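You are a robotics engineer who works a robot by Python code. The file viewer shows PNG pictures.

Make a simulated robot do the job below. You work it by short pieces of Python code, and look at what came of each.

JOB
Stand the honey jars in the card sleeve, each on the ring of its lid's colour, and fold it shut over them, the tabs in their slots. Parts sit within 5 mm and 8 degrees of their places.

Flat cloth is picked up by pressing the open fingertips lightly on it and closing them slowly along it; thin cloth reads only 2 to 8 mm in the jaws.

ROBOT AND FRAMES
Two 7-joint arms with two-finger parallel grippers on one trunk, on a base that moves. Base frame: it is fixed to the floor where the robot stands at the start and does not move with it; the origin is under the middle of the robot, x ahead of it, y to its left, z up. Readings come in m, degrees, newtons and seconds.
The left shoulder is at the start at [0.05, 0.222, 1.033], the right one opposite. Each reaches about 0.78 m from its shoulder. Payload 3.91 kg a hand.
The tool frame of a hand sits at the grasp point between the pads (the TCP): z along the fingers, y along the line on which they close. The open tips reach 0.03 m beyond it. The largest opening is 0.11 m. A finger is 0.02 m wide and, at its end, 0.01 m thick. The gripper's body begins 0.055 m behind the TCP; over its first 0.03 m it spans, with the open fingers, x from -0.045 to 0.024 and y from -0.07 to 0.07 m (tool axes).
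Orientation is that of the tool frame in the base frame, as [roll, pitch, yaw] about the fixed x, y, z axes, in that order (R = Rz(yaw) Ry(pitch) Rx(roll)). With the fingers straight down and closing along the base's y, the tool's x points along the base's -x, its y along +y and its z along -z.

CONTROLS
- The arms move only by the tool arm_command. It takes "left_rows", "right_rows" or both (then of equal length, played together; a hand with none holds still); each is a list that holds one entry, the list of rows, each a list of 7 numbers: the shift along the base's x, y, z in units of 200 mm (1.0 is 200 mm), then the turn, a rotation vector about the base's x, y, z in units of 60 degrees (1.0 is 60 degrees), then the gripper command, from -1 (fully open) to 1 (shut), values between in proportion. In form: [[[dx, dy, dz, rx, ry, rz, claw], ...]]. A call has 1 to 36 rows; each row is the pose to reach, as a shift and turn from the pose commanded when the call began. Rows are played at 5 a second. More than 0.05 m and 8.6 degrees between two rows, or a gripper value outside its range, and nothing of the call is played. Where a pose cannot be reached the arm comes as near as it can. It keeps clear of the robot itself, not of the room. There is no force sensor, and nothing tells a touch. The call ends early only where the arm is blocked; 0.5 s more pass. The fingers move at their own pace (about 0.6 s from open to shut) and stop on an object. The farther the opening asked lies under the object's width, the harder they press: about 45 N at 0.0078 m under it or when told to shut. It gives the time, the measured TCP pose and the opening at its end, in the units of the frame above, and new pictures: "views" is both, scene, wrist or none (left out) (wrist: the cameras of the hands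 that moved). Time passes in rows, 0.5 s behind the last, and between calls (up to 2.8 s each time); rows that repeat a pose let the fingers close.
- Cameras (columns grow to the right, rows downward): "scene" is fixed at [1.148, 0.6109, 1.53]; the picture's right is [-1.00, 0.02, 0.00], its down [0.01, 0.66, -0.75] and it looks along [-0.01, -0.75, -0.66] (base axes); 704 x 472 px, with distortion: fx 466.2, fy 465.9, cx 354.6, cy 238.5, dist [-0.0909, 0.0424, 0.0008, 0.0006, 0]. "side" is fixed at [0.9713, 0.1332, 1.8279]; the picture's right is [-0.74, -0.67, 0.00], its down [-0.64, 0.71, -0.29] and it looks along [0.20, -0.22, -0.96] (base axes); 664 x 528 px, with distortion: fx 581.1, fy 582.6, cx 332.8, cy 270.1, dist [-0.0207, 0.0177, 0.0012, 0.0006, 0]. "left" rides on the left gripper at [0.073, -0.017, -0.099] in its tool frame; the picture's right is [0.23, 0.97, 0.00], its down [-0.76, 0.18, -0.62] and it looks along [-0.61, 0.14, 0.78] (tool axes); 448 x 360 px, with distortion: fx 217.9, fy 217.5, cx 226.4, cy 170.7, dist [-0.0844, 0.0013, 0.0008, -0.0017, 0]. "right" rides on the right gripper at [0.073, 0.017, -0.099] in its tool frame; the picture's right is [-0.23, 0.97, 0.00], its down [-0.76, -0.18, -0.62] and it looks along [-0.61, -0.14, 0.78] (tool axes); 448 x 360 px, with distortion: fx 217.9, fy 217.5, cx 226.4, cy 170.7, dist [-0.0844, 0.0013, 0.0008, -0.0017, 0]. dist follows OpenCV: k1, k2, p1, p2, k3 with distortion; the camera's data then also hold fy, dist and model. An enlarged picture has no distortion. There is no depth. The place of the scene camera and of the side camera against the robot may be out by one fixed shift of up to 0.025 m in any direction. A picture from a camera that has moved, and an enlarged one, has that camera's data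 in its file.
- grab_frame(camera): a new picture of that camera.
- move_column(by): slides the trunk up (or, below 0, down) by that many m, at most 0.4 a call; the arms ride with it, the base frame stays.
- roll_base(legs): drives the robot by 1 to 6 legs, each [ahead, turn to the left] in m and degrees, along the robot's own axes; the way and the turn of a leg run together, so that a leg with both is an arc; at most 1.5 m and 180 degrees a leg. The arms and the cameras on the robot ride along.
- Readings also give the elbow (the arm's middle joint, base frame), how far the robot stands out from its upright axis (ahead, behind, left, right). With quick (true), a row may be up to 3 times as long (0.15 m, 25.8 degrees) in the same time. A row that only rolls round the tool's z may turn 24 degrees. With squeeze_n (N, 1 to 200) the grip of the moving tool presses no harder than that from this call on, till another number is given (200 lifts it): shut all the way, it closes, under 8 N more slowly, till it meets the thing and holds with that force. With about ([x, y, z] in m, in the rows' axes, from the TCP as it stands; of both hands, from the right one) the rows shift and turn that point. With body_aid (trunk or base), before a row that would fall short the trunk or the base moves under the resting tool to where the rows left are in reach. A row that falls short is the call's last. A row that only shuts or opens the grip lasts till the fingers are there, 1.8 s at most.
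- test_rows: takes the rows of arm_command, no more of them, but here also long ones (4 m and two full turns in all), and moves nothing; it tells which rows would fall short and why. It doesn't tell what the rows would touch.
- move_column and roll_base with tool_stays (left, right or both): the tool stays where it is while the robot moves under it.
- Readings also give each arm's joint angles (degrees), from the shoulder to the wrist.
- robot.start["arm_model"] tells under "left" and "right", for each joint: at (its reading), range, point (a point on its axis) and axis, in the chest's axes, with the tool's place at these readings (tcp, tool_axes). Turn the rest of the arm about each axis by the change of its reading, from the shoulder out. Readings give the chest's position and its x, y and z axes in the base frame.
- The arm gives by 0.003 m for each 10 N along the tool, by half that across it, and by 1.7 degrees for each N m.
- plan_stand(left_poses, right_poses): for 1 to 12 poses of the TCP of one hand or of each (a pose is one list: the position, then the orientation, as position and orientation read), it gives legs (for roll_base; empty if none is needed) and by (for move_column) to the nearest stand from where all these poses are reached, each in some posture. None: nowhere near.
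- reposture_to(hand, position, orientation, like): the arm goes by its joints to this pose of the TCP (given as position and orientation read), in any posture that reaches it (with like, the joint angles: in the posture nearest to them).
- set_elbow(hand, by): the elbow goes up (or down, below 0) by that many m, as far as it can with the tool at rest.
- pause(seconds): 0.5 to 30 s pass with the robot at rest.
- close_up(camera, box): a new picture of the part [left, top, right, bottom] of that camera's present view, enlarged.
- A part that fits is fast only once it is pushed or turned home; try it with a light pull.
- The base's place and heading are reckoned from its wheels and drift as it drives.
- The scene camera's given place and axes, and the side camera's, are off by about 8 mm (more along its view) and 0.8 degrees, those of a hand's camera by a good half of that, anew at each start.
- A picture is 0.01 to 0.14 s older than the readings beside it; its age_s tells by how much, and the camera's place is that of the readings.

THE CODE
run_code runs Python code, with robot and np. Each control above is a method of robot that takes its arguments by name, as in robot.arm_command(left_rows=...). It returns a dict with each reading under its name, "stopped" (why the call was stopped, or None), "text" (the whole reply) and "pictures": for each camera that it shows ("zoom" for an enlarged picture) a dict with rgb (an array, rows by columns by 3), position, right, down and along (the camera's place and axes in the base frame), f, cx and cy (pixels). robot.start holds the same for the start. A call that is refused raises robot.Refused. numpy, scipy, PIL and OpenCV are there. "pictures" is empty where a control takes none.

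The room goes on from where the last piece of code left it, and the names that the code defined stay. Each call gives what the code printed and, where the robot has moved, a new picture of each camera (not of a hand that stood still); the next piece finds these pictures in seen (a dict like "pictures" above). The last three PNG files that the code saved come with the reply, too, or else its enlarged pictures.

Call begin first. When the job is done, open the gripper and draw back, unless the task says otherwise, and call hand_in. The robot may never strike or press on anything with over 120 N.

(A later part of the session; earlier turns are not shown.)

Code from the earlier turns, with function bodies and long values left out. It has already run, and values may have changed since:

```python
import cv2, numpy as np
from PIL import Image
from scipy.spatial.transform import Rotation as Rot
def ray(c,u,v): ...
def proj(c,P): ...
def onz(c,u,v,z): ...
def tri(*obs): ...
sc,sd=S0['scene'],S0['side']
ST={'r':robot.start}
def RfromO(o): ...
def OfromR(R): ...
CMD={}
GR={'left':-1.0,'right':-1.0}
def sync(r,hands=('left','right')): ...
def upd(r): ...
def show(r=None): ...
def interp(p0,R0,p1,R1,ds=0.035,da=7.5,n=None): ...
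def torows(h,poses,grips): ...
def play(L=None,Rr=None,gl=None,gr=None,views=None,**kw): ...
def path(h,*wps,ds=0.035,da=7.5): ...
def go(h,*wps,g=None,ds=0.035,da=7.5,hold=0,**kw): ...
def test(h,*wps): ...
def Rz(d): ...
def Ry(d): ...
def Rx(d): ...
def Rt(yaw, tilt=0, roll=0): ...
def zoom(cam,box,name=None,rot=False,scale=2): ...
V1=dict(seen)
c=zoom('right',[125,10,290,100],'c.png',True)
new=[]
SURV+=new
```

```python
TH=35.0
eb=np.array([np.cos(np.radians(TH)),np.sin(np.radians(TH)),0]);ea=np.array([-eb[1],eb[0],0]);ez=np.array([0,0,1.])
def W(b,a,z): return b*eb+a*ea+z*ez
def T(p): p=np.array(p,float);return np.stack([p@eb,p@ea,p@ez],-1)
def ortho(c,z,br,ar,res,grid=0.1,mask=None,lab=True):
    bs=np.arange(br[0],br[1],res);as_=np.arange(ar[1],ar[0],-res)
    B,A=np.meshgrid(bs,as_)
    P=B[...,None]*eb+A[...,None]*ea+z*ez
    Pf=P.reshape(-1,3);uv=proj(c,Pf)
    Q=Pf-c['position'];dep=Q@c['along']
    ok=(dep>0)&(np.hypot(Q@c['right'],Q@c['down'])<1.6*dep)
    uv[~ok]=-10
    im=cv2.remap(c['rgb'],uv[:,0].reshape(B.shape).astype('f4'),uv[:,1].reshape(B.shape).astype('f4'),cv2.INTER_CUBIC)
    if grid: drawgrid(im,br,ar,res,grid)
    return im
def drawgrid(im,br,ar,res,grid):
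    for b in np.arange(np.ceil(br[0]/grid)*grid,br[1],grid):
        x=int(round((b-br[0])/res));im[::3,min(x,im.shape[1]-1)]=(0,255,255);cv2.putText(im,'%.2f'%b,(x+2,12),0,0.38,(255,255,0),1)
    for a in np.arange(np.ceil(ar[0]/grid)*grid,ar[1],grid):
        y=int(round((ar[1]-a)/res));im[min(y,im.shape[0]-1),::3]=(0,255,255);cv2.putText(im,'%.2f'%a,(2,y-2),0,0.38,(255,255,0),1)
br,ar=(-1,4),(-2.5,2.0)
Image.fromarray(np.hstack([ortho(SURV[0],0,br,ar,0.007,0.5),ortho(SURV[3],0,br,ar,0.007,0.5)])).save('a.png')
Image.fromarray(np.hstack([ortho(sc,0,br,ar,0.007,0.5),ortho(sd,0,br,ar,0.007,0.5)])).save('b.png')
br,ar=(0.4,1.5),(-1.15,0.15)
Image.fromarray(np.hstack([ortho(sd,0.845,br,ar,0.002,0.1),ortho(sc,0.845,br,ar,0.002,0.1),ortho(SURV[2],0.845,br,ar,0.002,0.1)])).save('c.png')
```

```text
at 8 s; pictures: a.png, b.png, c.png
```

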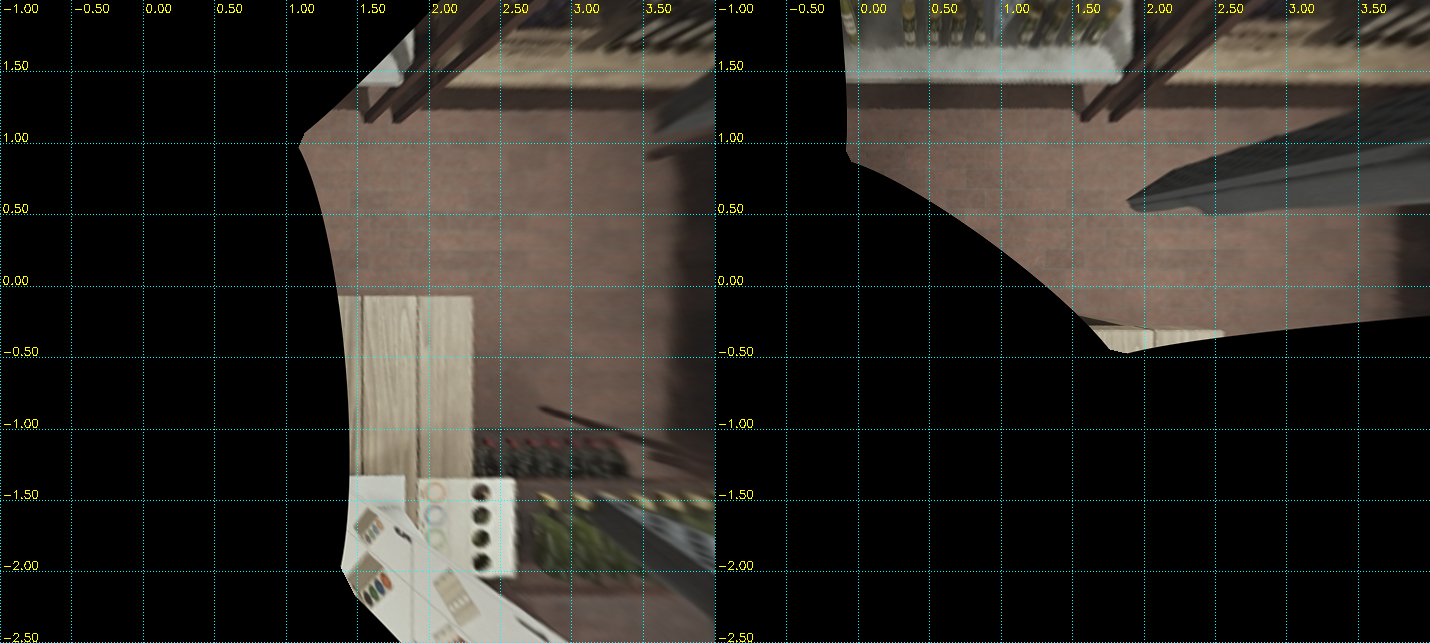

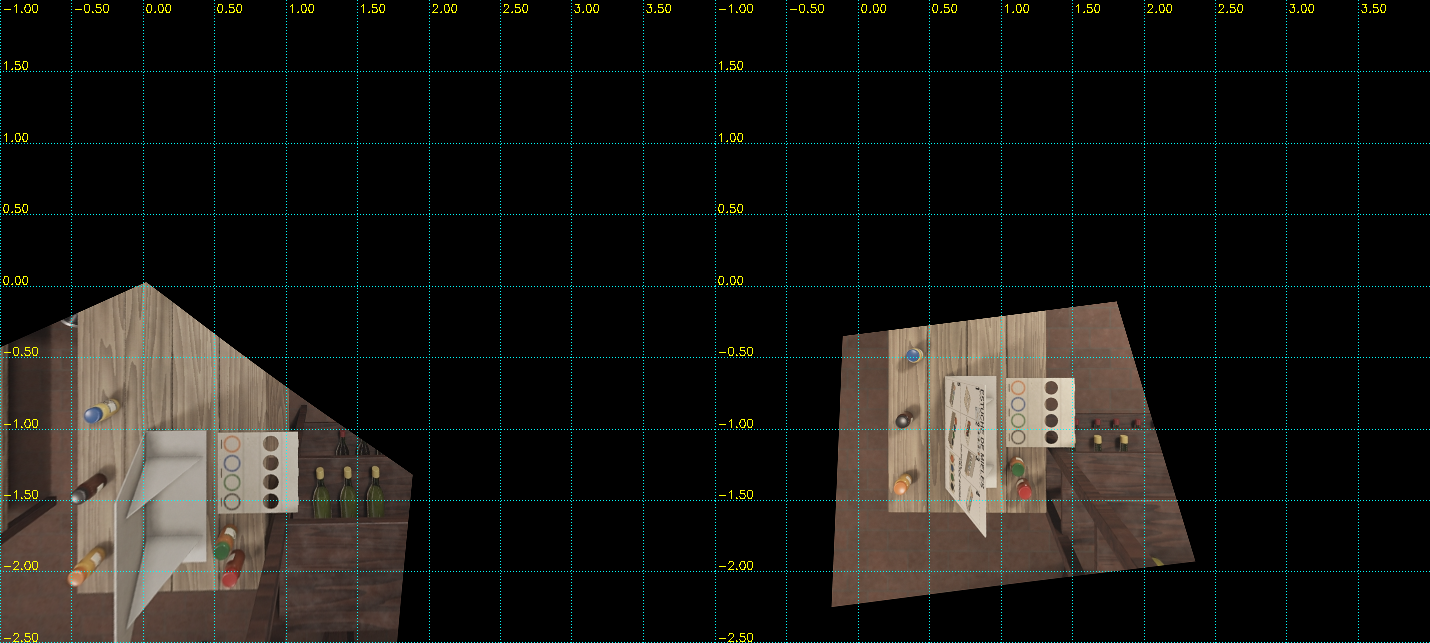

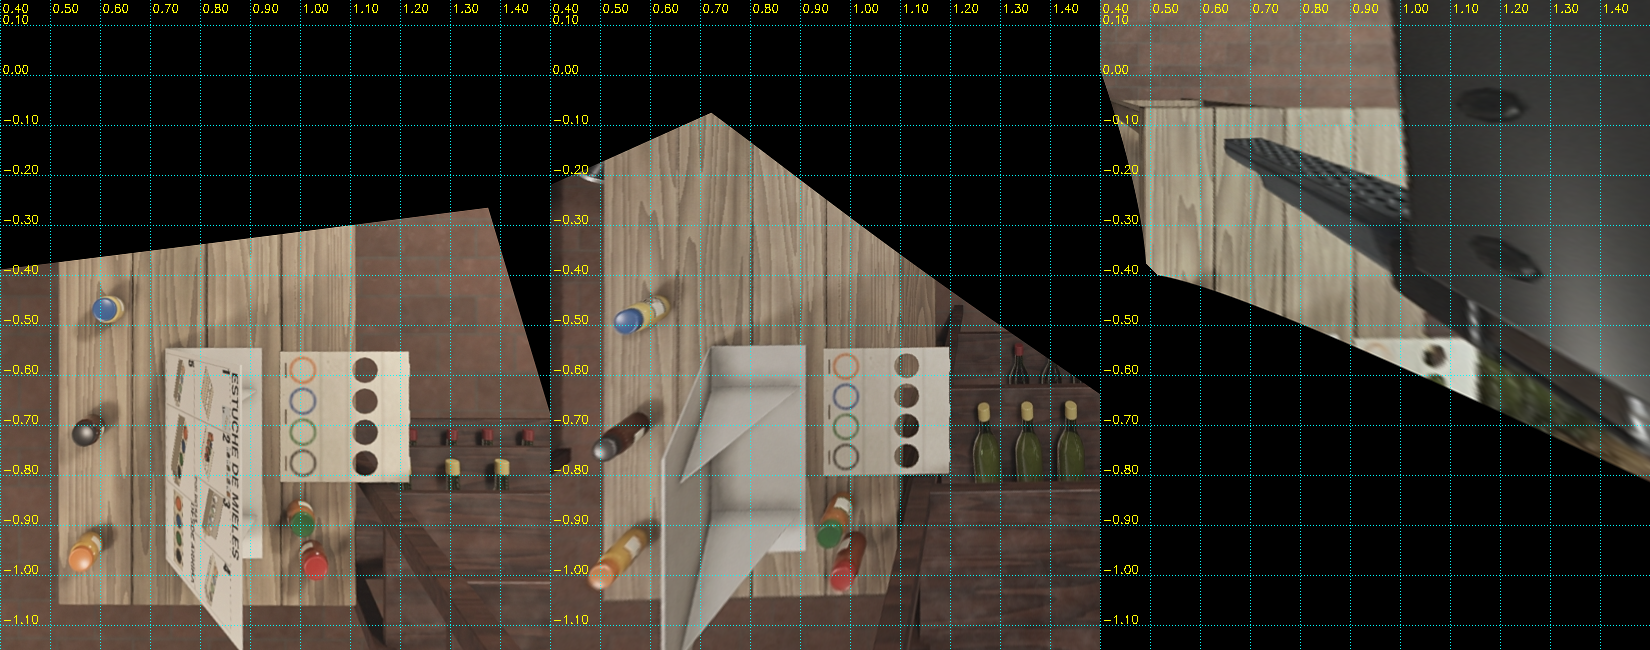

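```python
print('other table leg',T(onz(sc,491,187,0)),'top corner',T(onz(sc,500,67,0.85)),T(onz(sc,704,150,0.85)))
print('shelf leg',T(onz(sc,273,462,0)))
z1=zoom('side',[225,295,315,385],'a.png',scale=1.6)
z2=zoom('side',[130,280,230,380],'b.png',scale=1.6)
z3=zoom('scene',[190,290,330,420],'c.png',scale=1.6)
```

```text
other table leg [-0.6365 -1.4802  0.    ] top corner [-0.2379 -1.2876  0.85  ] [-0.2466 -0.5027  0.85  ]
shelf leg [ 1.1308 -0.8337  0.    ]
at 8 s; pictures: a.png, b.png, c.png
```

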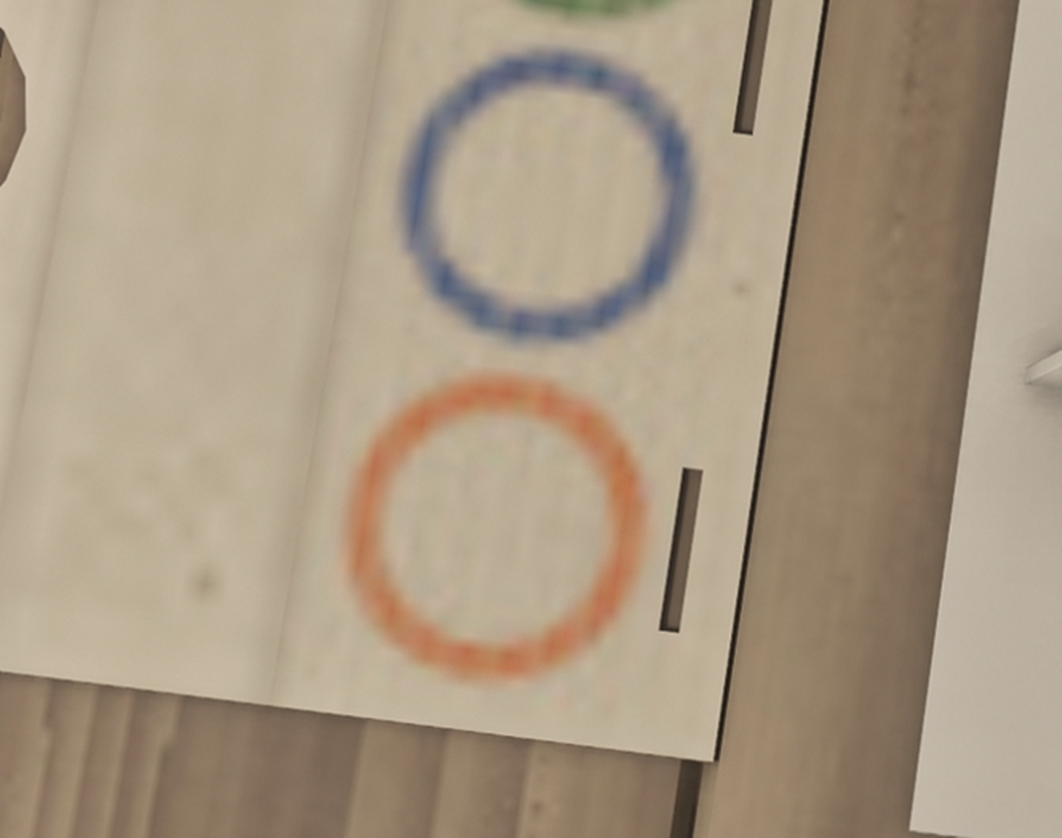

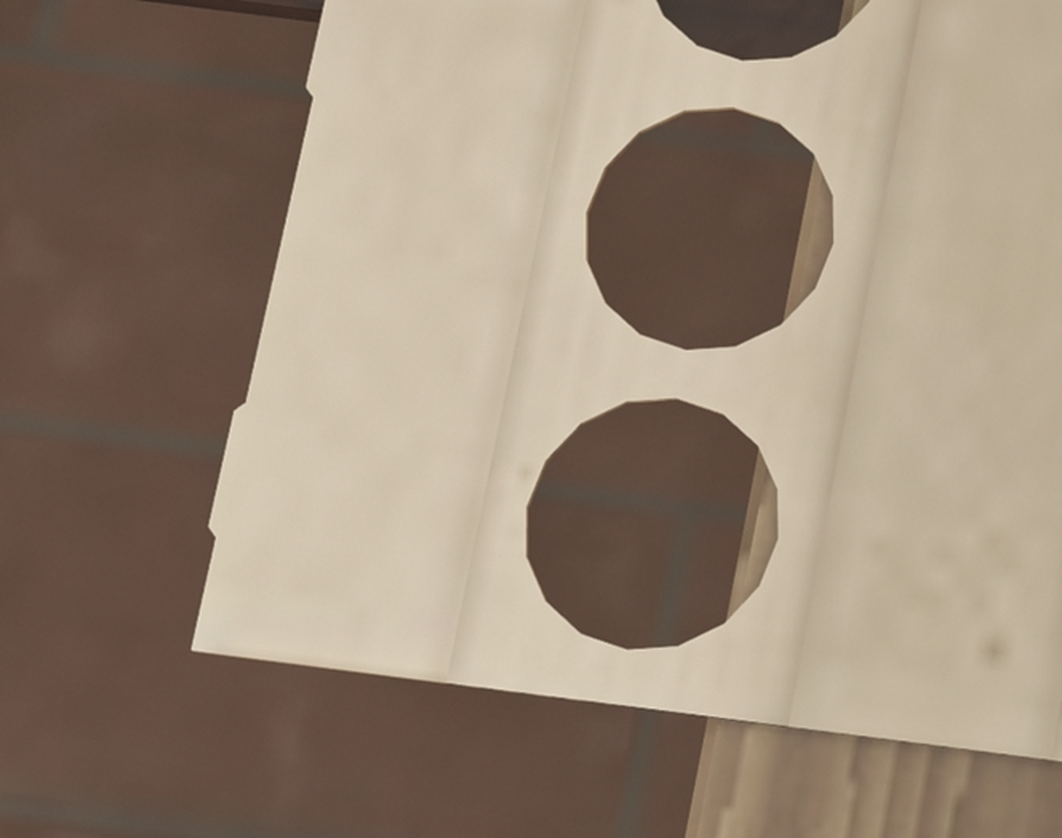

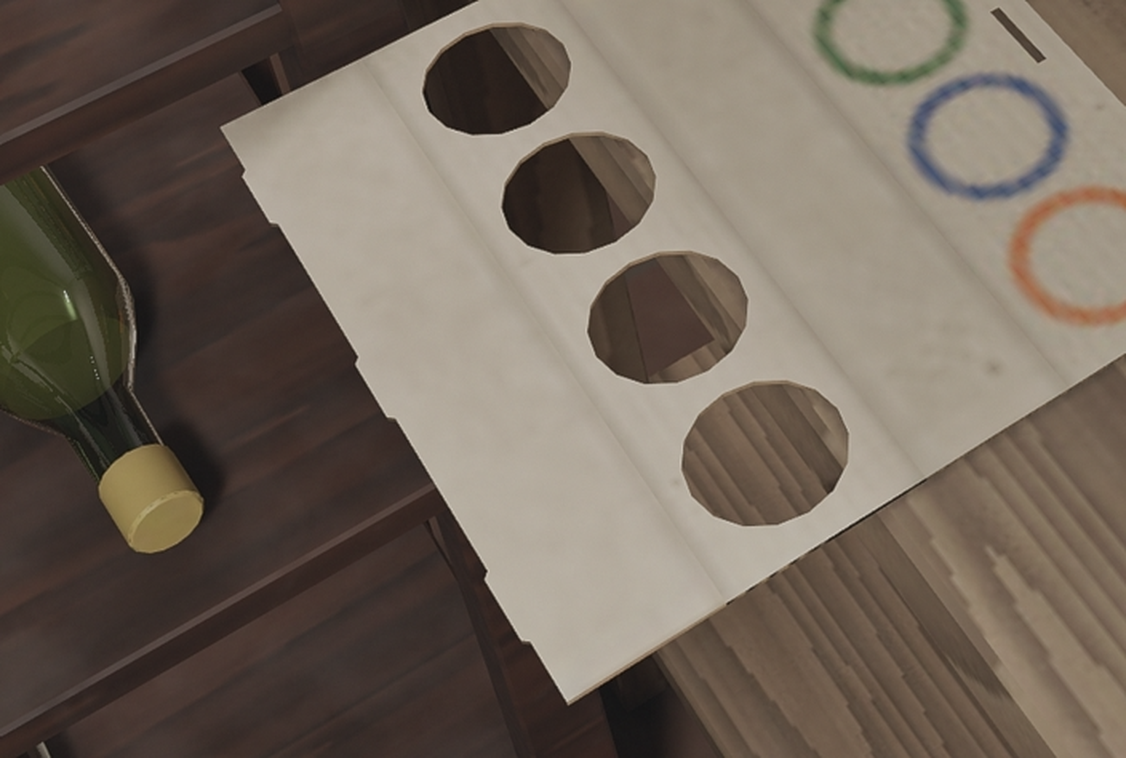

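```python
r=play(L=path('left',([0.33,0.2,1.03],Rt(0,5))),Rr=path('right',([0.5,-0.4,1.1],Rt(20,25)),([0.33,-0.2,1.03],Rt(0,5))));show()
r=upd(robot.move_column(by=0.15));sync(r);show()
AM=robot.start['arm_model']
def fk(h,q,r=None):
    r=r or ST['r'];m=AM[h];R=np.eye(3);t=np.zeros(3);pts=[]
    for i in range(7):
        p=np.array(m['point'][i]);ax=np.array(m['axis'][i]);ax=ax/np.linalg.norm(ax)
        pts.append(R@p+t)
        Ri=Rot.from_rotvec(ax*np.radians(q[i]-m['at'][i])).as_matrix()
        t=R@(p-Ri@p)+t;R=R@Ri
    tcp=R@np.array(m['tcp'])+t;Rt_=R@np.array(m['tool_axes']).T
    C=np.array(r['chest axes']).T;c0=np.array(r['chest position'])
    return C@tcp+c0,C@Rt_,np.array(pts)@C.T+c0
for h in('left','right'):
    p,R,pts=fk(h,r[h+'_joint angles']);print(p,OfromR(R),pts[3])
```

```text
dev left 0.039 14.0
  dev right 0.1788 18.8
t 11.2 stopped None base [-0.0007, 0.0008, 0.0] chest [0.0012, 0.0, 1.0333] out [0.475, 0.293, 0.527, 0.408]
left [0.3353, 0.2353, 1.0458] [177.7, 8.3, -166.9] w 0.1099 q [146.5, 56.3, -112.3, 119.7, -60.1, 98.0, -107.8] elb [0.1593, 0.4585, 1.1812]
right [0.4423, -0.3322, 1.0735] [179.3, 18.5, -167.0] w 0.1099 q [149.4, -22.5, 124.5, 96.4, 55.1, 77.6, 110.6] elb [0.2028, -0.1237, 1.2697]
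t 13.6 stopped None base [-0.0007, 0.0008, 0.0] chest [0.0007, -0.0014, 1.1821] out [0.474, 0.293, 0.527, 0.408]
left [0.3364, 0.2347, 1.1947] [177.8, 8.3, -166.7] w 0.1099 q [147.6, 56.2, -113.6, 119.6, -59.8, 97.5, -108.1] elb [0.1543, 0.4604, 1.332]
right [0.442, -0.3315, 1.2235] [179.2, 18.4, -167.0] w 0.1099 q [150.0, -22.1, 125.3, 96.4, 54.4, 77.3, 110.8] elb [0.2028, -0.1283, 1.4218]
[0.3364 0.2343 1.1954] [ 177.9789    8.2588 -166.6519] [0.1544 0.4579 1.3305]
[ 0.4422 -0.3332  1.2236] [ 179.1615   18.3443 -166.8593] [ 0.2017 -0.1268  1.4205]
at 14 s; pictures: scene, right, left, side
```

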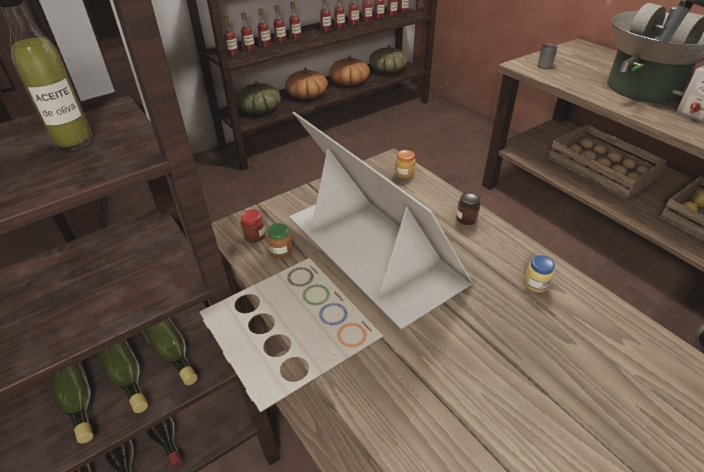

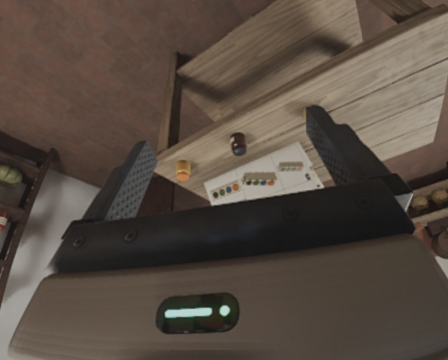

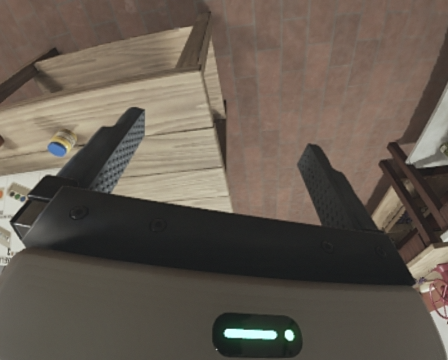

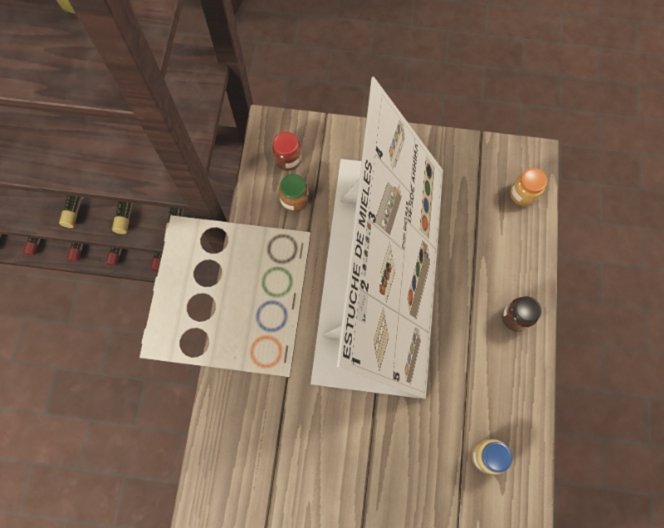

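```python
from scipy.optimize import least_squares
def play(L=None,Rr=None,gl=None,gr=None,views=None,tol=0.012,**kw):
    P={'left':L,'right':Rr};G={'left':gl,'right':gr}
    n=max(len(v) for v in P.values() if v is not None)
    for h in P:
        if P[h] is None: continue
        P[h]=list(P[h])+[P[h][-1]]*(n-len(P[h]))
        g=G[h]
        if g is None: g=GR[h]
        G[h]=[g]*n if np.isscalar(g) else list(g)+[g[-1]]*(n-len(g))
    for s in range(0,n,36):
        a={}
        for h in P:
            if P[h] is not None: a[h+'_rows']=[torows(h,P[h][s:s+36],G[h][s:s+36])]
        if views and s+36>=n: a['views']=views
        r=upd(robot.arm_command(**a,**kw))
        bad=False
        for h in P:
            if P[h] is None: continue
            CMD[h]=P[h][s:s+36][-1];GR[h]=G[h][s:s+36][-1]
            e=np.linalg.norm(CMD[h][0]-r[h+'_position']);ea_=np.degrees(Rot.from_matrix(CMD[h][1]@RfromO(r[h+'_orientation']).T).magnitude())
            if e>0.003 or ea_>1.5: print('  dev',h,round(e,4),round(ea_,1))
            if e>tol or ea_>5: bad=True
        if r['stopped'] or bad or 'short' in r['text']:
            print('STOPPED',r['stopped']);print(r['text']);sync(r,[h for h in P if P[h] is not None]);raise RuntimeError('stopped')
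    return r
def stand(b,a,head,zc):
    c=np.cos(np.radians(head));s=np.sin(np.radians(head))
    return {'chest axes':[[c,s,0],[-s,c,0],[0,0,1]],'chest position':W(b,a,zc)}
def ik(h,p,R,q0=None,r=None,wpost=0.004,elb=None,welb=0.3):
    rg=np.array(AM[h]['range'],float);mid=rg.mean(1);half=(rg[:,1]-rg[:,0])/2
    if q0 is None: q0=(r if r and h+'_joint angles' in r else ST['r'])[h+'_joint angles']
    q0=np.clip(q0,rg[:,0]+1,rg[:,1]-1)
    def f(q):
        pp,RR,pts=fk(h,q,r)
        e=[(pp-p)*10,Rot.from_matrix(RR@R.T).as_rotvec()*2,wpost*10*((q-mid)/half)**3]
        if elb is not None: e.append(welb*(pts[3]-elb))
        return np.concatenate(e)
    s=least_squares(f,q0,bounds=(rg[:,0]+0.5,rg[:,1]-0.5),x_scale=50,max_nfev=80)
    pp,RR,pts=fk(h,s.x,r)
    return s.x,np.linalg.norm(pp-p),np.degrees(Rot.from_matrix(RR@R.T).magnitude()),pts
def rp(h,p,R,like=None):
    kw={} if like is None else {'like':[float(x) for x in like]}
    r=upd(robot.reposture_to(hand=h,position=[float(x) for x in p],orientation=[float(x) for x in OfromR(R)],**kw));sync(r,[h])
    if r['stopped']: print(r['text']);raise RuntimeError('stopped')
    return r
QN={'left':[70,35,-50,90,-40,60,-60],'right':[70,35,50,90,40,60,60]}
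for h,s in(('left',1),('right',-1)):
  for p,R in [([0.36,s*0.2,1.05],Rt(0,10)),([0.33,s*0.17,1.05],Rt(-s*30,20)),([0.40,s*0.2,1.08],Rt(0,45))]:
    q,e,ea_,pts=ik(h,np.array(p),R,QN[h]);print(h,q.round(),round(e,4),round(ea_,2),pts[3])
```

```text
left [ 108.   59.  -98.  130.  -87.   87. -109.] 0.0001 0.01 [0.2138 0.4655 1.2325]
left [ 101.   64.  -89.  142.  -94.   80. -131.] 0.0001 0.03 [0.1959 0.4798 1.2107]
left [ 102.   64.  -93.  143. -125.   83.  -98.] 0.002 0.45 [0.1969 0.4792 1.2109]
right [150. -22. 146. 127.  66.  57. 108.] 0.0556 14.65 [ 0.2059 -0.12    1.4148]
right [154. -22. 146. 142.  83.  62.  58.] 0.0555 13.74 [ 0.1891 -0.12    1.4252]
right [153. -22. 146. 143. 116.  61.  59.] 0.0545 14.02 [ 0.1938 -0.12    1.4224]
at 14 s; pictures: none, as the robot has not moved
```

```python
QN=[90,45,-70,100,-70,80,-90]
for h,s in(('left',1),('right',-1)):
  for p,R in [([0.36,s*0.2,1.05],Rt(0,10)),([0.36,s*0.17,1.08],Rt(-s*20,10)),([0.40,s*0.2,1.15],Rt(0,10))]:
    q,e,ea_,pts=ik(h,np.array(p),R,QN);print(h,q.round(),round(e,4),round(ea_,2),pts[3])
q,e,ea_,pts=ik('right',np.array([0.38,-0.2,1.18]),Rt(0,10),QN);print(q)
r=rp('right',[0.38,-0.2,1.18],Rt(0,10),q);show()
```

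```text
left [ 108.   59.  -98.  130.  -87.   87. -109.] 0.0001 0.01 [0.2138 0.4655 1.2325]
left [ 112.   54.  -95.  128.  -80.   86. -127.] 0.0 0.01 [0.2277 0.4511 1.2502]
left [ 123.   52.  -98.  114.  -73.   93. -119.] 0.0 0.01 [0.2193 0.4431 1.2877]
right [ 108.   58.  -98.  130.  -87.   87. -108.] 0.0 0.01 [ 0.216  -0.4665  1.2336]
right [ 112.   54.  -95.  128.  -80.   86. -126.] 0.0 0.01 [ 0.2298 -0.4519  1.2513]
right [ 123.   51.  -98.  114.  -73.   93. -118.] 0.0 0.01 [ 0.2208 -0.4442  1.2888]
[ 127.9277   51.8688  -97.1463  114.5534  -68.1894   96.4449 -117.1503]
Traceback (most recent call last):
  File "code13", line 7, in <module>
    r=rp('right',[0.38,-0.2,1.18],Rt(0,10),q);show()
  File "code12", line 45, in rp
    r=upd(robot.reposture_to(hand=h,position=[float(x) for x in p],orientation=[float(x) for x in OfromR(R)],**kw));sync(r,[h])
          ~~~~~~~~~~~~~~~~~~^^^^^^^^^^^^^^^^^^^^^^^^^^^^^^^^^^^^^^^^^^^^^^^^^^^^^^^^^^^^^^^^^^^^^^^^^^^^^^^^^^^^^^
Refused: it found no way there; nothing moved
at 14 s; pictures: scene, side
```

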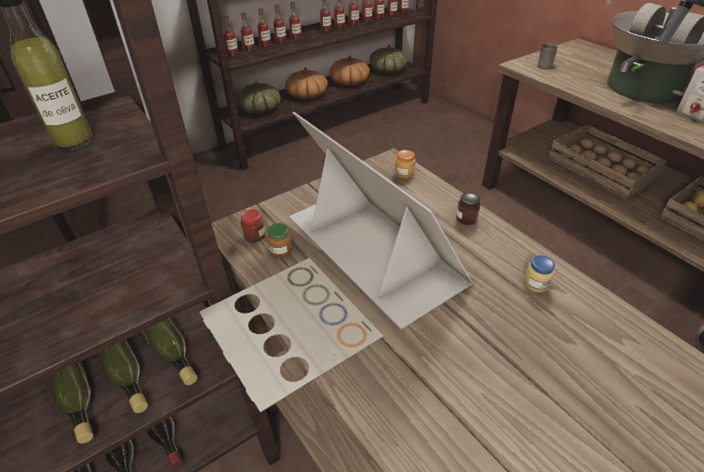

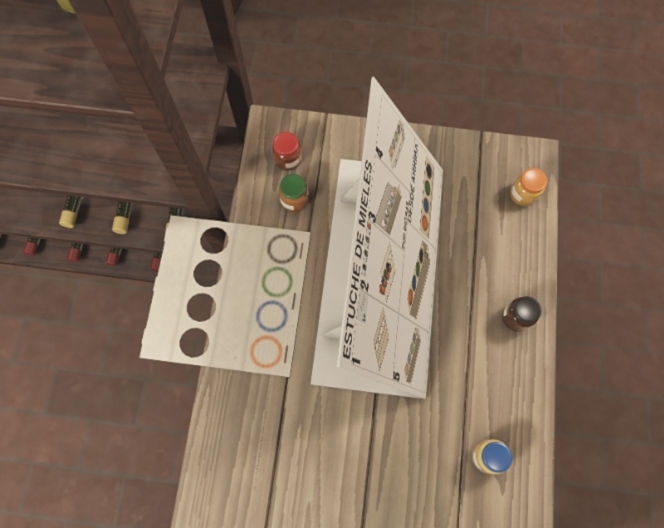

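```python
seq=[[125,0,110,55,55,70,95],[110,12,60,25,30,45,50],[105,15,0,20,0,20,0],[108,20,-60,35,-35,50,-55],[118,35,-85,75,-60,80,-95]]
for q in seq:
    p,R,pts=fk('right',q);print(p,T(p),pts[3])
```

```text
[ 0.5538 -0.5086  1.2177] [ 0.1619 -0.7343  1.2177] [ 0.2984 -0.2424  1.3472]
[ 0.5548 -0.6316  1.4558] [ 0.0922 -0.8356  1.4558] [ 0.3175 -0.3024  1.2898]
[ 0.6658 -0.4101  1.5765] [ 0.3101 -0.7178  1.5765] [ 0.3232 -0.3006  1.2757]
[ 0.6448 -0.1077  1.476 ] [ 0.4664 -0.4581  1.476 ] [ 0.3192 -0.3092  1.2797]
[ 0.5194 -0.1047  1.2828] [ 0.3654 -0.3836  1.2828] [ 0.2752 -0.3781  1.3033]
at 14 s; pictures: none, as the robot has not moved
```

```python
for q in seq:
    p,R,pts=fk('right',q)
    try:
        r=rp('right',p,R,q);print(r['right_joint angles'],r['right_position'])
    except robot.Refused as e: print('refused',q,e)
show()
```

```text
[124.2, 0.4, 109.1, 54.2, 56.0, 70.6, 95.0] [0.554, -0.5092, 1.2175]
[110.8, 11.7, 63.3, 24.8, 25.7, 44.7, 51.1] [0.5549, -0.6293, 1.4578]
[106.7, 13.8, 8.7, 16.6, -12.6, 22.2, 3.6] [0.6659, -0.4102, 1.5793]
[107.1, 20.1, -57.5, 36.0, -38.0, 50.0, -53.6] [0.6433, -0.1073, 1.476]
[117.5, 35.2, -84.0, 75.4, -60.9, 80.5, -94.6] [0.5179, -0.1048, 1.2845]
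t 24.3 stopped None base [-0.0007, 0.0008, 0.0] chest [-0.0006, -0.0006, 1.1839] out [0.568, 0.293, 0.527, 0.443]
left [0.3347, 0.2354, 1.1965] [177.8, 8.3, -166.7] w 0.1099 q [147.6, 56.2, -113.7, 119.7, -59.9, 97.4, -108.1] elb [0.1541, 0.4586, 1.3308]
right [0.5179, -0.1048, 1.2845] [143.3, -7.4, 144.5] w 0.1099 q [117.5, 35.2, -84.0, 75.4, -60.9, 80.5, -94.6] elb [0.2756, -0.3766, 1.3041]
at 24 s; pictures: scene, right, side
```

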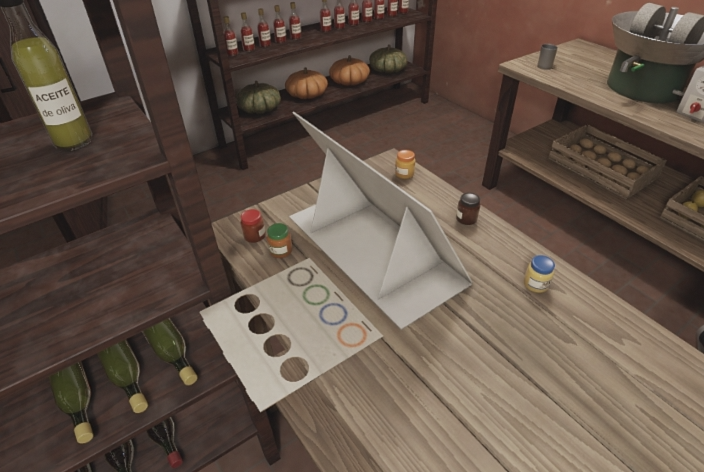

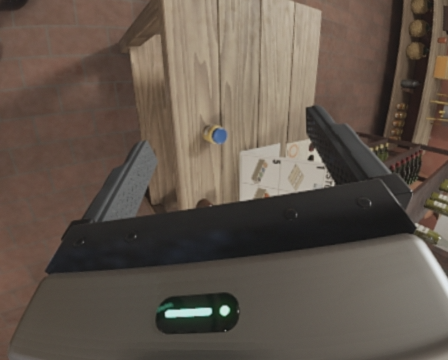

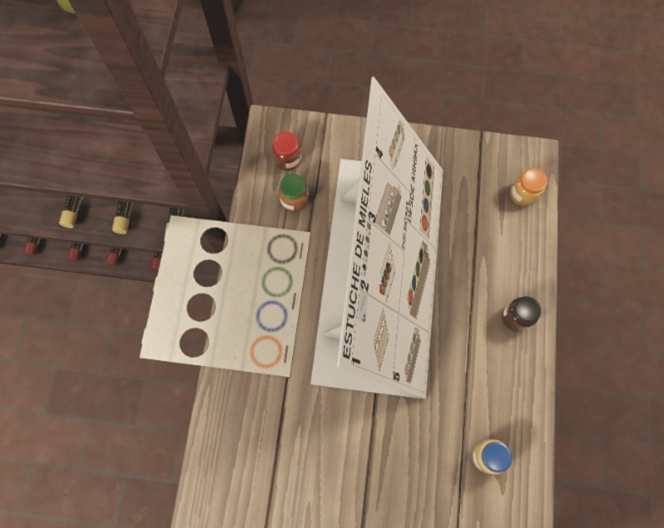

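```python
r=play(L=path('left',([0.36,0.2,1.17],Rt(0,5))),Rr=path('right',([0.36,-0.2,1.17],Rt(0,5))));show()
def wrap(d): return (d+180)%360-180
def roll(legs,**kw):
    r=upd(robot.roll_base(legs=[[float(a),float(b)] for a,b in legs],**kw));sync(r)
    x,y,hd=r['robot x, y, heading'];print('base (b,a)',T([x,y,0])[:2],'heading',hd,r['stopped'])
    if r['stopped']: print(r['text']);raise RuntimeError('stopped')
    return r
def drive(b,a,head=None,back=False):
    x,y,hd=ST['r']['robot x, y, heading'];d=W(b,a,0)[:2]-[x,y];dist=np.linalg.norm(d)
    dirn=np.degrees(np.arctan2(d[1],d[0]))+(180 if back else 0)
    legs=[[0,wrap(dirn-hd)],[-dist if back else dist,0]]
    if head is not None: legs.append([0,wrap(head-dirn)])
    legs=[l for l in legs if abs(l[0])>0.002 or abs(l[1])>0.3]
    print(np.round(legs,3).tolist());return roll(legs)
r=drive(0.08,-0.52,35);show()
```

```text
t 26.4 stopped None base [-0.0007, 0.0008, 0.0] chest [-0.0005, -0.0007, 1.1842] out [0.4, 0.293, 0.51, 0.508]
left [0.3584, 0.1992, 1.1719] [-179.6, 5.2, 179.9] w 0.1099 q [139.2, 51.2, -111.4, 116.7, -60.0, 90.9, -119.4] elb [0.1882, 0.4424, 1.3312]
right [0.3603, -0.1993, 1.1701] [179.8, 4.9, 179.6] w 0.1099 q [120.7, 53.2, -89.9, 116.5, -66.5, 101.2, -114.0] elb [0.2183, -0.4469, 1.2831]
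[[0.0, -46.259], [0.527, 0.0], [0.0, 81.259]]
base (b,a) [ 0.0773 -0.5356] heading 35.6 None
t 35.1 stopped None base [0.3705, -0.3944, 35.6] chest [0.3732, -0.3951, 1.1835] out [0.4, 0.293, 0.51, 0.507]
left [0.5471, -0.0232, 1.1726] [-179.6, 5.2, -144.3] w 0.1099 q [139.0, 51.3, -111.3, 116.7, -60.1, 91.0, -119.5] elb [0.2658, 0.0756, 1.3287]
right [0.7816, -0.346, 1.1692] [180.0, 4.7, -144.5] w 0.1099 q [120.5, 52.8, -89.7, 116.2, -66.5, 101.5, -114.0] elb [0.8129, -0.6302, 1.2845]
at 35 s; pictures: scene, right, left, side
```

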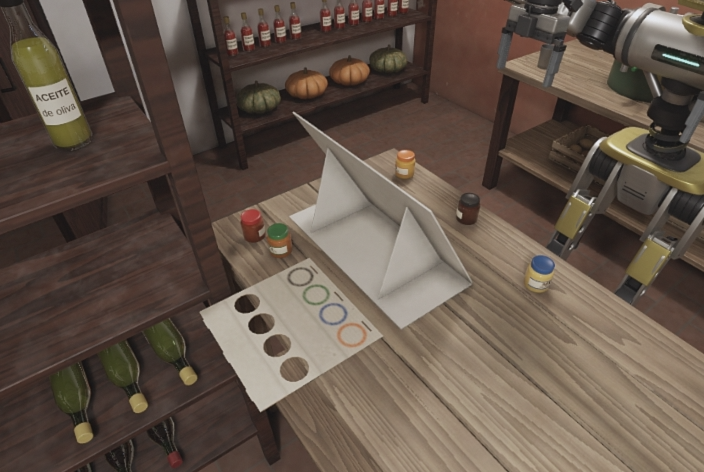

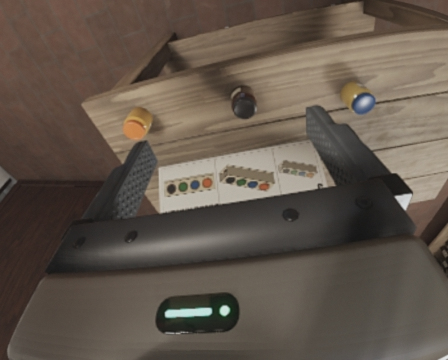

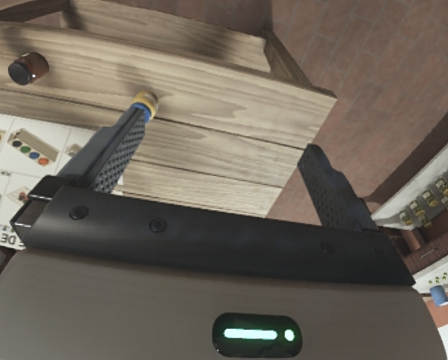

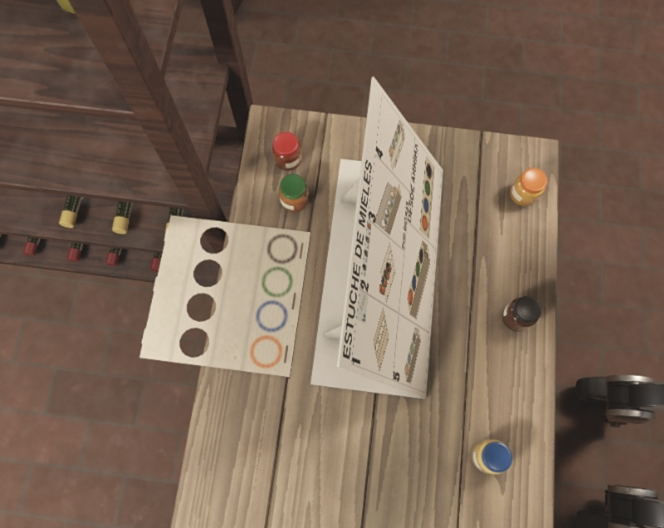

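```python
for uv in [(578,388),(630,422),(607,497)]: print(T(onz(sd,*uv,0.1)))
V2=dict(seen)
zk=zoom('right',[205,70,285,134],'a.png',True)
zb=zoom('right',[320,66,400,130],'b.png',True)
zo=zoom('right',[98,90,178,154],'c.png',True)
```

```text
[ 0.1792 -0.7049  0.1   ]
[ 0.0293 -0.6264  0.1   ]
[ 0.0976 -0.4143  0.1   ]
at 35 s; pictures: a.png, b.png, c.png
```

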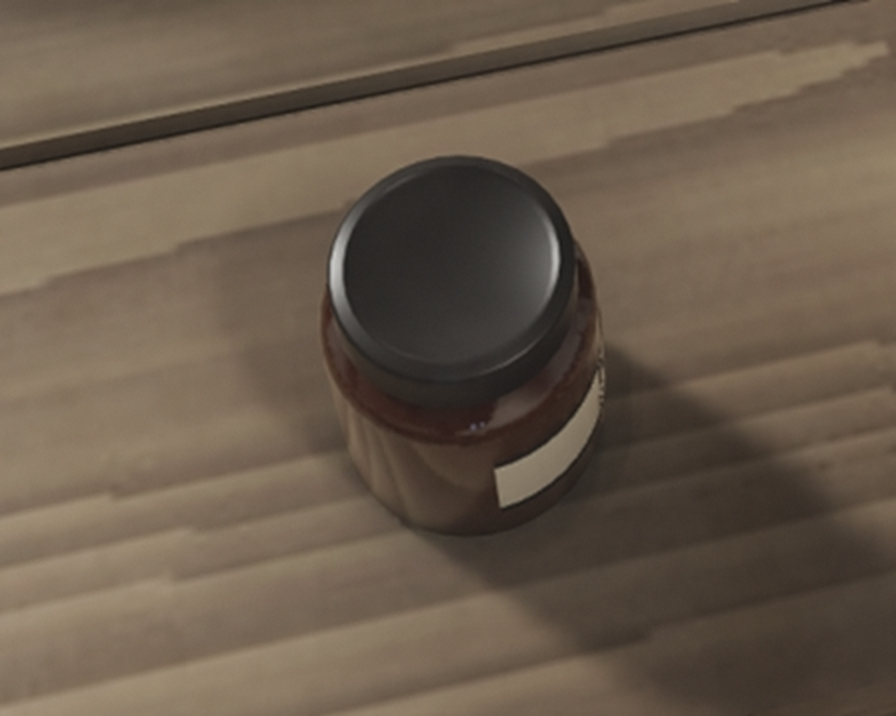

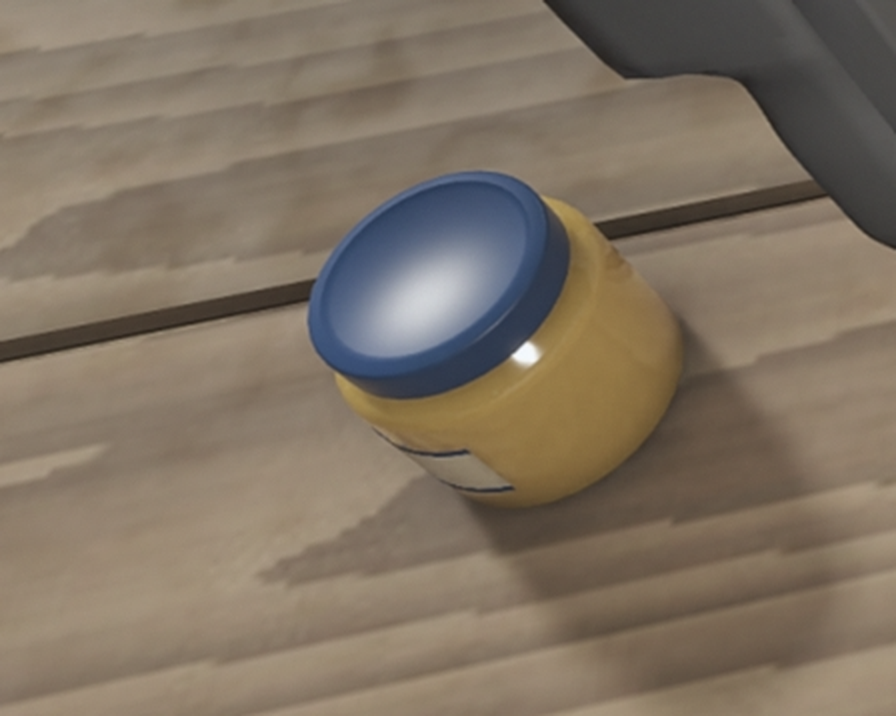

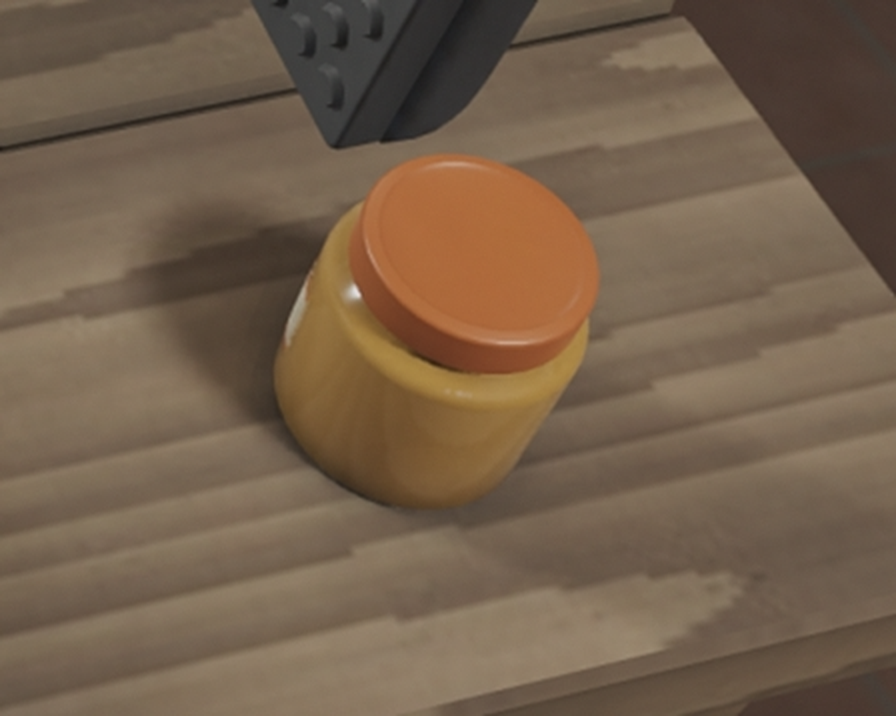

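```python
r=roll([[0.16,0]])
def camview(h,r=None):
    # picture plus the tool pose that belongs to it
    r2=robot.grab_frame(camera=h);c=r2['pictures'][h];rr=r2 if h+'_position' in r2 else ST['r']
    c=dict(c);c['h']=h;c['tp']=np.array(rr[h+'_position']);c['tR']=RfromO(rr[h+'_orientation']);return c
r2=robot.grab_frame(camera='right');print(r2.keys());print(r2['text'])
posesR=[((0.56,-0.72,1.05),(35,0,0)),((0.58,-0.80,1.0),(65,0,0)),((0.58,-0.66,1.0),(0,0,0)),((0.6,-0.78,1.05),(35,-20,0)),((0.56,-0.80,1.0),(35,25,0)),((0.58,-0.85,1.03),(90,10,0)),((0.58,-0.6,1.03),(-20,10,0))]
for p,o in posesR:
    q,e,ea_,pts=ik('right',W(*p),Rt(*o));print(q.round(),round(e,4),round(ea_,2),T(pts[3]))
```

```text
base (b,a) [ 0.2271 -0.5359] heading 36.0 stopped in leg 1: the robot was blocked (the scanner: something stands in the base's way); the commanded pose is now the measured one
t: 41.1
left_position: [0.6672, 0.0636, 1.1715]
left_orientation: [-179.6, 5.2, -144.3]
left_gripper_width: 0.1099
left_joint angles: [139.0, 51.3, -111.3, 116.7, -60.1, 91.0, -119.5]
left_elbow: [0.3892, 0.1614, 1.3313]
right_position: [0.9016, -0.2593, 1.1694]
right_orientation: [180.0, 4.7, -144.5]
right_gripper_width: 0.1099
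right_joint angles: [120.5, 52.9, -89.7, 116.2, -66.5, 101.4, -114.0]
right_elbow: [0.9331, -0.5429, 1.2858]
trunk travel left (down, up): [-0.426, 0.056]
robot x, y, heading: [0.4934, -0.3087, 36.0]
stands out: [0.4, 0.293, 0.51, 0.507]
chest position: [0.493, -0.3072, 1.184]
chest axes: [[0.812, 0.5837, 0.0], [-0.5837, 0.812, 0.0], [0.0, 0.0, 1.0]]
stopped in leg 1: the robot was blocked (the scanner: something stands in the base's way); the commanded pose is now the measured one
Traceback (most recent call last):
  File "code18", line 2, in <module>
    r=roll([[0.16,0]])
  File "code16", line 7, in roll
    if r['stopped']: print(r['text']);raise RuntimeError('stopped')
                                      ^^^^^^^^^^^^^^^^^^^^^^^^^^^^^
RuntimeError: stopped
at 41 s; pictures: scene, right, left, side
```

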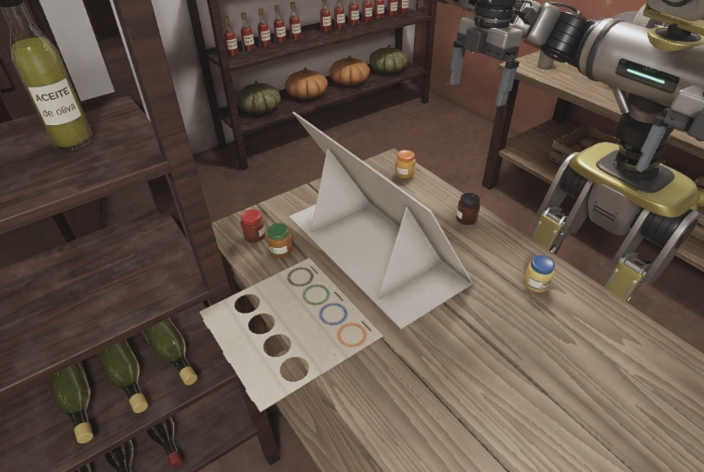

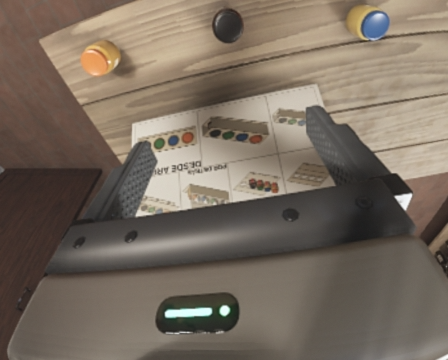

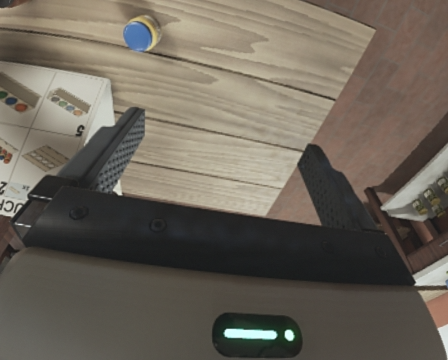

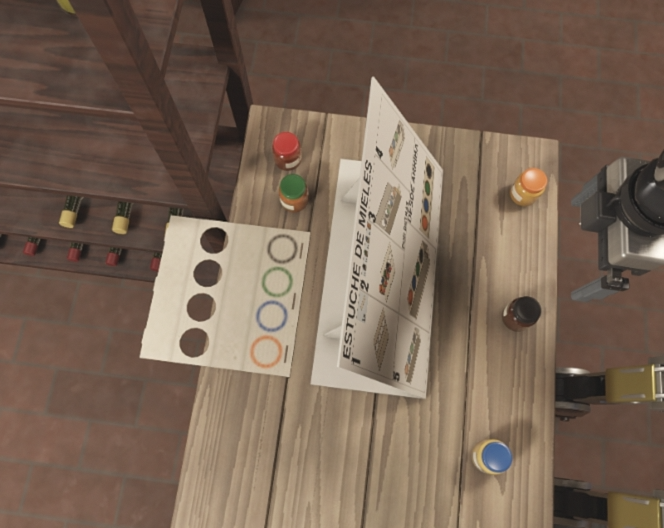

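```python
def camview(h):
    r2=robot.grab_frame(camera=h);c=r2['pictures'][h];rr=r2 if h+'_position' in r2 else ST['r']
    c=dict(c);c['h']=h;c['tp']=np.array(rr[h+'_position']);c['tR']=RfromO(rr[h+'_orientation']);return c
r2=robot.grab_frame(camera='right');print(r2.keys());print(r2['text'])
posesR=[((0.58,-0.72,1.05),(35,0,0)),((0.58,-0.80,1.0),(65,0,0)),((0.58,-0.85,1.03),(90,10,0)),((0.6,-0.78,1.05),(35,-20,0)),((0.58,-0.80,1.0),(35,25,0)),((0.58,-0.70,1.0),(0,0,0)),((0.58,-0.65,1.03),(-20,10,0))]
for p,o in posesR:
    q,e,ea_,pts=ik('right',W(*p),Rt(*o));print(q.round(),round(e,4),round(ea_,2),T(pts[3]))
c=camview('right');print(c['tR'].T@(c['position']-c['tp']),c['tR'].T@c['right'],c['tR'].T@c['down'],c['tR'].T@c['along'])
c=camview('left');print(c['tR'].T@(c['position']-c['tp']),c['tR'].T@c['right'],c['tR'].T@c['down'],c['tR'].T@c['along'])
```

```text
dict_keys(['stopped', 'text', 'taken', 'pictures'])
taken
[ 109.   54. -100.  125.  -77.   88. -110.] 0.0 0.01 [ 0.4633 -0.984   1.2433]
[  95.   70.  -94.  126.  -88.   89. -154.] 0.0 0.01 [ 0.4028 -1.0279  1.1925]
[ 113.   79. -108.  132.  -90.   85. -171.] 0.0278 12.53 [ 0.3549 -1.0438  1.208 ]
[ 110.   55. -107.  105.  -64.  100. -130.] 0.0 0.01 [ 0.4623 -0.9852  1.2416]
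[  75.   81.  -77.  143. -116.   79. -116.] 0.0001 0.04 [ 0.3487 -1.0461  1.171 ]
[ 101.   51. -101.  125.  -86.   84.  -71.] 0.0 0.01 [ 0.4843 -0.9709  1.2186]
[ 113.   34. -107.  124.  -82.   85.  -38.] 0.0 0.01 [ 0.5225 -0.9027  1.2779]
[ 0.0722  0.0182 -0.0993] [-0.2276  0.9738 -0.0011] [-0.761  -0.1785 -0.6238] [-0.6077 -0.1412  0.7816]
[ 0.071  -0.0151 -0.0993] [ 0.2263  0.974  -0.0028] [-0.7617  0.1751 -0.6238] [-0.6071  0.1432  0.7815]
at 41 s; pictures: none, as the robot has not moved
```

```python
def look(h):
    r=upd(robot.pause(seconds=0.7));return camview(h)
posesR=[((0.58,-0.75,1.05),(35,0,0)),((0.58,-0.80,1.0),(65,0,0)),((0.6,-0.78,1.05),(35,-20,0)),((0.60,-0.80,1.0),(35,18,0)),((0.58,-0.72,1.0),(0,0,0)),((0.60,-0.70,1.05),(-25,10,0)),((0.6,-0.75,1.13),(20,-10,0))]
CALR=[]
for p,o in posesR:
    t=test('right',(W(*p),Rt(*o)))
    if 'every row' not in t: print(p,o,t);continue
    go('right',(W(*p),Rt(*o)));CALR.append(look('right'))
go('right',(W(0.58,-0.85,1.12),Rt(35,0)))
posesL=[((0.6,-0.42,1.05),(35,0,0)),((0.6,-0.40,1.0),(5,0,0)),((0.62,-0.45,1.05),(35,-20,0)),((0.62,-0.42,1.0),(35,18,0)),((0.6,-0.48,1.0),(70,0,0)),((0.62,-0.5,1.05),(90,10,0)),((0.6,-0.47,1.13),(45,-10,0))]
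CALL=[]
for p,o in posesL:
    t=test('left',(W(*p),Rt(*o)))
    if 'every row' not in t: print(p,o,t);continue
    go('left',(W(*p),Rt(*o)));CALL.append(look('left'))
show()
def sheet(ims,n=4):
    ims=list(ims)
    while len(ims)%n: ims.append(np.zeros_like(ims[0]))
    return np.vstack([np.hstack(ims[i:i+n]) for i in range(0,len(ims),n)])
Image.fromarray(sheet([c['rgb'][:230] for c in CALR+CALL])).save('a.png')
```

```text
t 72.3 stopped None base [0.4934, -0.3087, 36.0] chest [0.4945, -0.3066, 1.1837] out [0.457, 0.293, 0.391, 0.566]
left [0.7625, -0.0385, 1.13] [179.8, -10.1, -135.1] w 0.1099 q [122.0, 24.5, -104.3, 98.4, -51.5, 88.4, -102.2] elb [0.5363, 0.1286, 1.326]
right [0.9611, -0.3623, 1.1194] [179.8, -0.1, -145.3] w 0.1099 q [109.6, 74.1, -86.3, 117.6, -74.1, 107.2, -132.9] elb [0.9033, -0.6313, 1.2194]
at 72 s; pictures: scene, right, left, side, a.png
```

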